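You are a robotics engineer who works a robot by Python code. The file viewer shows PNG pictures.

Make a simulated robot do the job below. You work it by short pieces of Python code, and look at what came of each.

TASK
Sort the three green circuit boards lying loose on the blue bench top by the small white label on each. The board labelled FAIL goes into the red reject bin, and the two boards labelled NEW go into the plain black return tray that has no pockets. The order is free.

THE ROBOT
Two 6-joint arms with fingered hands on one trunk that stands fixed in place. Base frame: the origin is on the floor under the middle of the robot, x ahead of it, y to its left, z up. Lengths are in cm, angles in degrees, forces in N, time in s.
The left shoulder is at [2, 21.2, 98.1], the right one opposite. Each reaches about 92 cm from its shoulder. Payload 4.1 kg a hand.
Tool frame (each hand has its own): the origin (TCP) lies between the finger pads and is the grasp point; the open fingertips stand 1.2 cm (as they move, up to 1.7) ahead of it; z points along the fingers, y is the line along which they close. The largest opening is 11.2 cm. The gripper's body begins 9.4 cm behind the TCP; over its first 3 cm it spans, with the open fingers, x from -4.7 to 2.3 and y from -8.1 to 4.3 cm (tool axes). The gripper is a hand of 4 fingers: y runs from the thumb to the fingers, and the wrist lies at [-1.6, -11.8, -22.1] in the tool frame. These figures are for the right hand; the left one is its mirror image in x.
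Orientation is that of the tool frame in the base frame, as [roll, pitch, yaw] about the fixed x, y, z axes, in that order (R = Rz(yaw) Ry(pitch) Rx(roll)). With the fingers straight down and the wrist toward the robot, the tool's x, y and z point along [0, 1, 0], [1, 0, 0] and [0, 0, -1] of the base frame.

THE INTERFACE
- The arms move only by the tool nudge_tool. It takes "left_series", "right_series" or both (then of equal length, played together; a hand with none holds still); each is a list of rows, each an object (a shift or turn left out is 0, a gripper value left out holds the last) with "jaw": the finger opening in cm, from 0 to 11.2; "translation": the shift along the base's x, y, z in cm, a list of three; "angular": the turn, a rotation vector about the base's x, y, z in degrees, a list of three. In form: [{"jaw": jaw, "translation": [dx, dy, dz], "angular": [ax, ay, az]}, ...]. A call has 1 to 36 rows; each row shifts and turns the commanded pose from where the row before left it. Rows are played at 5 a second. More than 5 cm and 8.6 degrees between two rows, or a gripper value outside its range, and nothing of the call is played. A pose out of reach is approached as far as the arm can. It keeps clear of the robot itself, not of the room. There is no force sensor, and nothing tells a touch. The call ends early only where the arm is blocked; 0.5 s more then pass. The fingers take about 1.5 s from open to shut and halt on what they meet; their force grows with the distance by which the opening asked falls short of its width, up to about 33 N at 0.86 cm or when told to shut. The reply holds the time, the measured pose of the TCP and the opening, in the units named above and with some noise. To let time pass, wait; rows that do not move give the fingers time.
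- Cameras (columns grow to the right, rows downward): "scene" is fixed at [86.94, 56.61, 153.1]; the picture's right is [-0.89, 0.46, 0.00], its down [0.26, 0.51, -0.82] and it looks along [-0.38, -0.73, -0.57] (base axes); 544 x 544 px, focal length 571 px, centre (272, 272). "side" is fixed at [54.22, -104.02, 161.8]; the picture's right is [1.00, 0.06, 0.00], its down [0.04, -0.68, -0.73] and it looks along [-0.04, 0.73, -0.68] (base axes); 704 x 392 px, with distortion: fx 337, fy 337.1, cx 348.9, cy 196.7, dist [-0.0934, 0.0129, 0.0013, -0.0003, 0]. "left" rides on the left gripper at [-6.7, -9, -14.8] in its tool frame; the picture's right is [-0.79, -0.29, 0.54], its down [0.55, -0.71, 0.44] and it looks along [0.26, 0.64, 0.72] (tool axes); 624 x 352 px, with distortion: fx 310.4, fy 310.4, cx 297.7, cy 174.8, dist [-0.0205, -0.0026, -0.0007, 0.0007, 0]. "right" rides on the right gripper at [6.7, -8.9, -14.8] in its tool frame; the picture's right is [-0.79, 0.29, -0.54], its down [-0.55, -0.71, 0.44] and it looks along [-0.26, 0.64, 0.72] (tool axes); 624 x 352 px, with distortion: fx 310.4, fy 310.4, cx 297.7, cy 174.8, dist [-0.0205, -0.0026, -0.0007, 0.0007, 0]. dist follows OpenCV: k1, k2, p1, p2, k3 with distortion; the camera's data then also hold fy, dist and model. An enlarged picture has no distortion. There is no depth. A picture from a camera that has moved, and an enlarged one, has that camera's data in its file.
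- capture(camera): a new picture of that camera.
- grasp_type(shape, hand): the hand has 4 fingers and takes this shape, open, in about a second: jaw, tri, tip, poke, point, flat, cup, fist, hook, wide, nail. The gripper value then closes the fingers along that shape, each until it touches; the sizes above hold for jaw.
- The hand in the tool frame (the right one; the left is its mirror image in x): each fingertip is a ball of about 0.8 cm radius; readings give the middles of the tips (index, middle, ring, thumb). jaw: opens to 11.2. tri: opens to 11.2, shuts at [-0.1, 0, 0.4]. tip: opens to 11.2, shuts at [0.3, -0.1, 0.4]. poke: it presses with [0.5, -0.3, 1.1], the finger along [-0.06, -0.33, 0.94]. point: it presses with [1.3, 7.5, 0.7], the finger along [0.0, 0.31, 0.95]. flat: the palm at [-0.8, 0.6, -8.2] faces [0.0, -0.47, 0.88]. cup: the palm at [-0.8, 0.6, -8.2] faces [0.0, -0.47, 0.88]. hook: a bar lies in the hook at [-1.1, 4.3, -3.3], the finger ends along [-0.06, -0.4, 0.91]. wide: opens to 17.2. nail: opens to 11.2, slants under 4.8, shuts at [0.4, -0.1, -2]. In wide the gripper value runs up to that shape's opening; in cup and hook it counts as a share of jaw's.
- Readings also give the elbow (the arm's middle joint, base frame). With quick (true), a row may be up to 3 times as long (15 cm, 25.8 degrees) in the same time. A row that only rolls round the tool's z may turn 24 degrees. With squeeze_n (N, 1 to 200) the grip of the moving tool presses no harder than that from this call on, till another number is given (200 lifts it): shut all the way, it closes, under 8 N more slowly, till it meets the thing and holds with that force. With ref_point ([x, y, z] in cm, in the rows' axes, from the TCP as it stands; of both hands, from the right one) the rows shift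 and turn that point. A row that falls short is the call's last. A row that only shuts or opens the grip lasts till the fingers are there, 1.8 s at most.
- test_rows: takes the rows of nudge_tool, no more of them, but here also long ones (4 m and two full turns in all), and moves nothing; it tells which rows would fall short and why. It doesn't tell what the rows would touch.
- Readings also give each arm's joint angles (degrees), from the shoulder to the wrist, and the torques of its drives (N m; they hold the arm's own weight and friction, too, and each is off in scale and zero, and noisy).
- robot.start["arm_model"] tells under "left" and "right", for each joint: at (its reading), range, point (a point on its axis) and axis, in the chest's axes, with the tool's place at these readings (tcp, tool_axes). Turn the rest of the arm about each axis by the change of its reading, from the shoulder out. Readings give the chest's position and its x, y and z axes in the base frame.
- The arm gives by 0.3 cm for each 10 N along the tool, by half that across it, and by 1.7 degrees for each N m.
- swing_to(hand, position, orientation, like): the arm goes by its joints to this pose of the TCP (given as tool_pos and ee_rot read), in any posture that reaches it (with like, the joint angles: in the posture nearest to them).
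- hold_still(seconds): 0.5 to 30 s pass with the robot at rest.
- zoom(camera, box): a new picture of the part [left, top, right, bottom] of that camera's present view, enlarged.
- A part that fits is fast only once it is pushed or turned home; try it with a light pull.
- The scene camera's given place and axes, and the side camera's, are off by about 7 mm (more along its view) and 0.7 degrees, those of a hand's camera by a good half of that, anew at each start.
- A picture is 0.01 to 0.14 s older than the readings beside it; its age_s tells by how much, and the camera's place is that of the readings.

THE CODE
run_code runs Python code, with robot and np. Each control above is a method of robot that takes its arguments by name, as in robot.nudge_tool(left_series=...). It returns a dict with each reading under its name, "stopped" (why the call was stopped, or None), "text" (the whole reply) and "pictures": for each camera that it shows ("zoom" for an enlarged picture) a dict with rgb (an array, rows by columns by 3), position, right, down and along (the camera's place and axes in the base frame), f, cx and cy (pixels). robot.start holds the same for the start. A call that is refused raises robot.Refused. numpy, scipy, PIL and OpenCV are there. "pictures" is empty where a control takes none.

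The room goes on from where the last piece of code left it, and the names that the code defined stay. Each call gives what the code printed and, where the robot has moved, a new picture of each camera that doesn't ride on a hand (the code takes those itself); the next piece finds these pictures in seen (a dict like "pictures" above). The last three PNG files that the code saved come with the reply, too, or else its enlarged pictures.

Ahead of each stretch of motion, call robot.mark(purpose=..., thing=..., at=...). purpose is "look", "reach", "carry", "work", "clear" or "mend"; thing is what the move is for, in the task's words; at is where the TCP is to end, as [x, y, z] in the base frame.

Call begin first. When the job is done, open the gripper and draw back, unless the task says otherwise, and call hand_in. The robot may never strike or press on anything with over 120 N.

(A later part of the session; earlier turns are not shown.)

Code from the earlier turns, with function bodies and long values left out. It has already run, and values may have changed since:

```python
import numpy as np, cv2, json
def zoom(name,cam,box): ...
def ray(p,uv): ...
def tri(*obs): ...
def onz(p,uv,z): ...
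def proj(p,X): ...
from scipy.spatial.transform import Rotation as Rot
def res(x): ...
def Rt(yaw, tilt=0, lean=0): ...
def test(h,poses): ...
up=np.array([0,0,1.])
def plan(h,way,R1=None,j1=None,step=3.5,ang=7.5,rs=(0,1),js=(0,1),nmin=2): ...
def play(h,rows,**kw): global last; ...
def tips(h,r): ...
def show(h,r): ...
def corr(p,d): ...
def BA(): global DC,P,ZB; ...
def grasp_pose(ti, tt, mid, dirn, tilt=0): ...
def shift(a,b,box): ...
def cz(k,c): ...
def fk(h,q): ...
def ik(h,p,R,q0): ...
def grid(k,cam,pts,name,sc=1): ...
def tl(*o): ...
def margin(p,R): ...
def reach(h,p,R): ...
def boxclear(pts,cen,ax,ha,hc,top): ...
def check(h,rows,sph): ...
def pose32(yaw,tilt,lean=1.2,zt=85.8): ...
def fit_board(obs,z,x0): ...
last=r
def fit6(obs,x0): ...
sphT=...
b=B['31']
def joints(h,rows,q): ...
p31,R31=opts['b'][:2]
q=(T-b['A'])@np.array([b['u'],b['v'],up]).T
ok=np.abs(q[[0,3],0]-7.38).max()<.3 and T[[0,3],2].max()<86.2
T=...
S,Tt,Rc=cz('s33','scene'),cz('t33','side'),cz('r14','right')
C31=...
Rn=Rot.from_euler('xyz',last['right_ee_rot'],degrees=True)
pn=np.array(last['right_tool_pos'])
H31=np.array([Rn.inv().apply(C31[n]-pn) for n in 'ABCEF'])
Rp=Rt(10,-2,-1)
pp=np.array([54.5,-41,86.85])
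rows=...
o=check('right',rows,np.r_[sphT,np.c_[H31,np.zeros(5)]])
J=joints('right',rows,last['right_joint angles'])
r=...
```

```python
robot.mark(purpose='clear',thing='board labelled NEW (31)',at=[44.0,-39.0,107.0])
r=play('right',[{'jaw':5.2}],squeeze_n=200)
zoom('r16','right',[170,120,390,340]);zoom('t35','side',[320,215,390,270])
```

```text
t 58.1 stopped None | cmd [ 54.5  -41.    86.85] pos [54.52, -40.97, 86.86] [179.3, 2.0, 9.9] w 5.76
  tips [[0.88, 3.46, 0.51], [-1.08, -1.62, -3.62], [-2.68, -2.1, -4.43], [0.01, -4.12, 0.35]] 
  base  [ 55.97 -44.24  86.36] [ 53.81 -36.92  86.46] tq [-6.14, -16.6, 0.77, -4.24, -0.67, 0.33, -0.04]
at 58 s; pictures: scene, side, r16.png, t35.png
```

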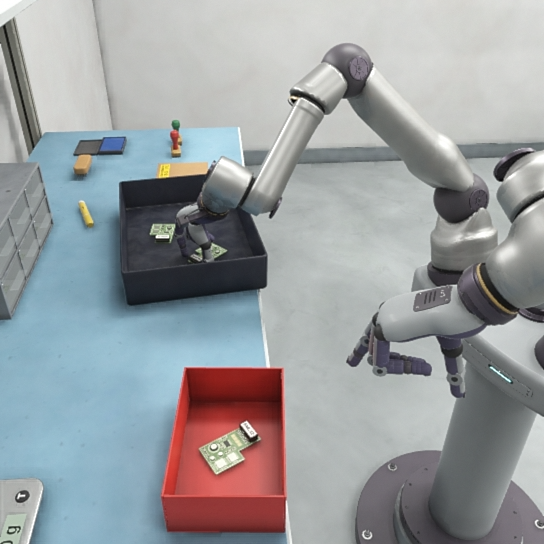

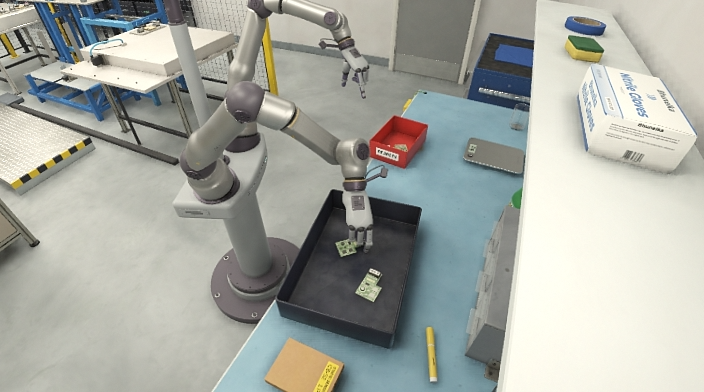

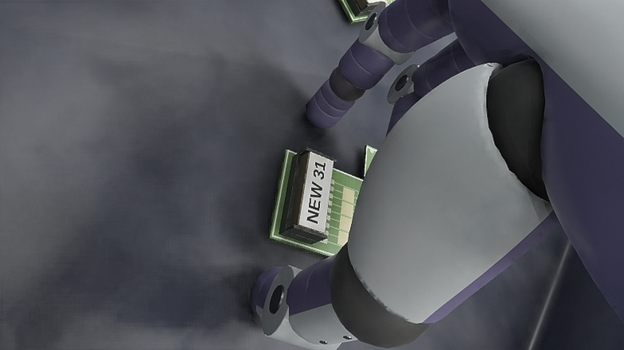

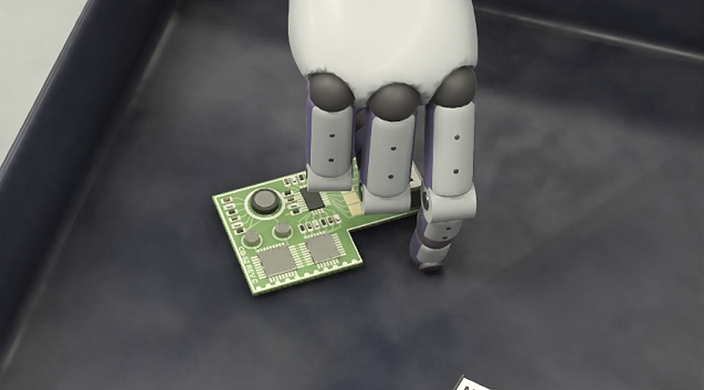

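```python
rows=plan('right',[[54.4,-41,92],[52.5,-40.8,99],[44,-39,107]],Rt(35),11.2,step=3.6,rs=(.3,1),js=(.35,.9))
o=check('right',rows,sphT)
if o[:,4].min()>2.0:
    r=play('right',rows)
    zoom('f1','scene',[100,150,290,340]);zoom('f2','scene',[130,350,320,540]);zoom('f3','side',[250,100,470,360])
```

```text
9 rows; min bin 32.71 [ 54.5  -41.    87.41] min tray 4.78 [ 54.5  -41.    87.41] max reach 52.9
every row is in reach
t 60.4 stopped None | cmd [ 44. -39. 107.] pos [43.98, -39.03, 106.83] [-179.9, 0.1, 35.1] w 10.57
  tips [[1.14, 6.2, 0.4], [-1.15, -1.62, -3.5], [-2.71, -2.18, -4.56], [-0.02, -6.37, 0.16]] 
  base  [ 48.48 -43.45 106.42] [ 40.3  -33.83 106.68] tq [-3.35, -8.14, 0.8, -5.9, -1.37, 0.04, 0.02]
at 61 s; pictures: scene, side, f1.png, f2.png, f3.png
```

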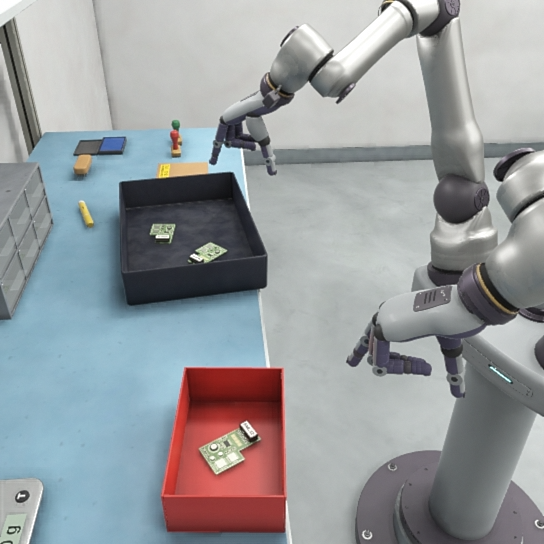

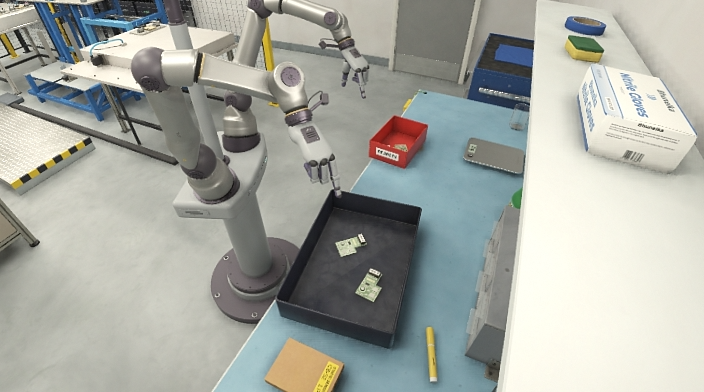

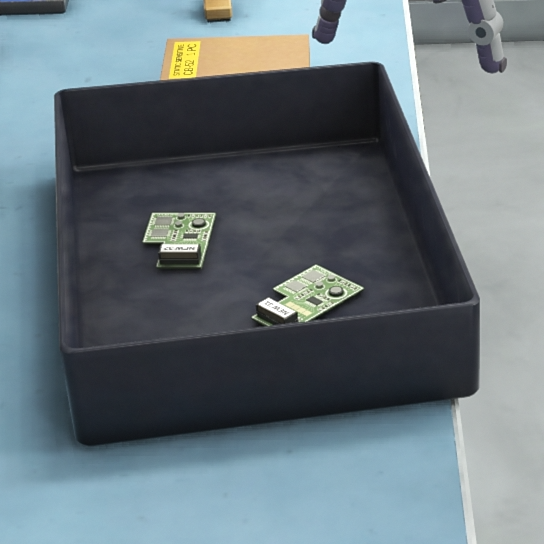

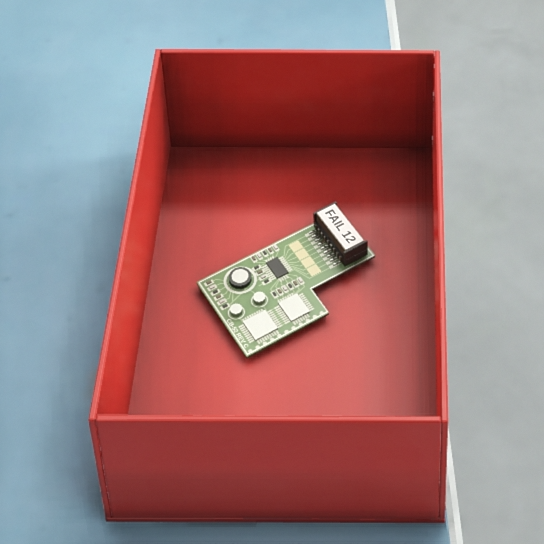

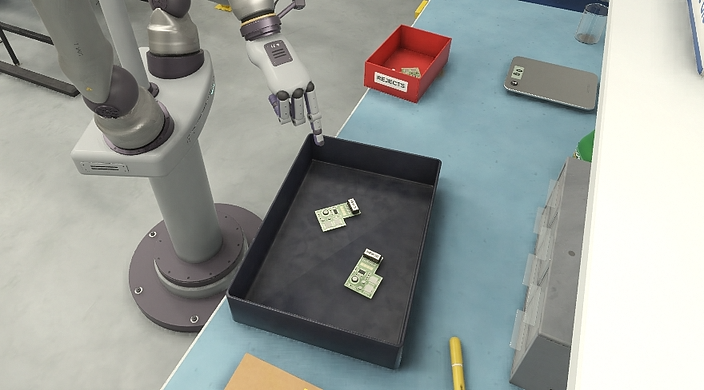

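Request:
hand_in()

```text
Handed in.
```

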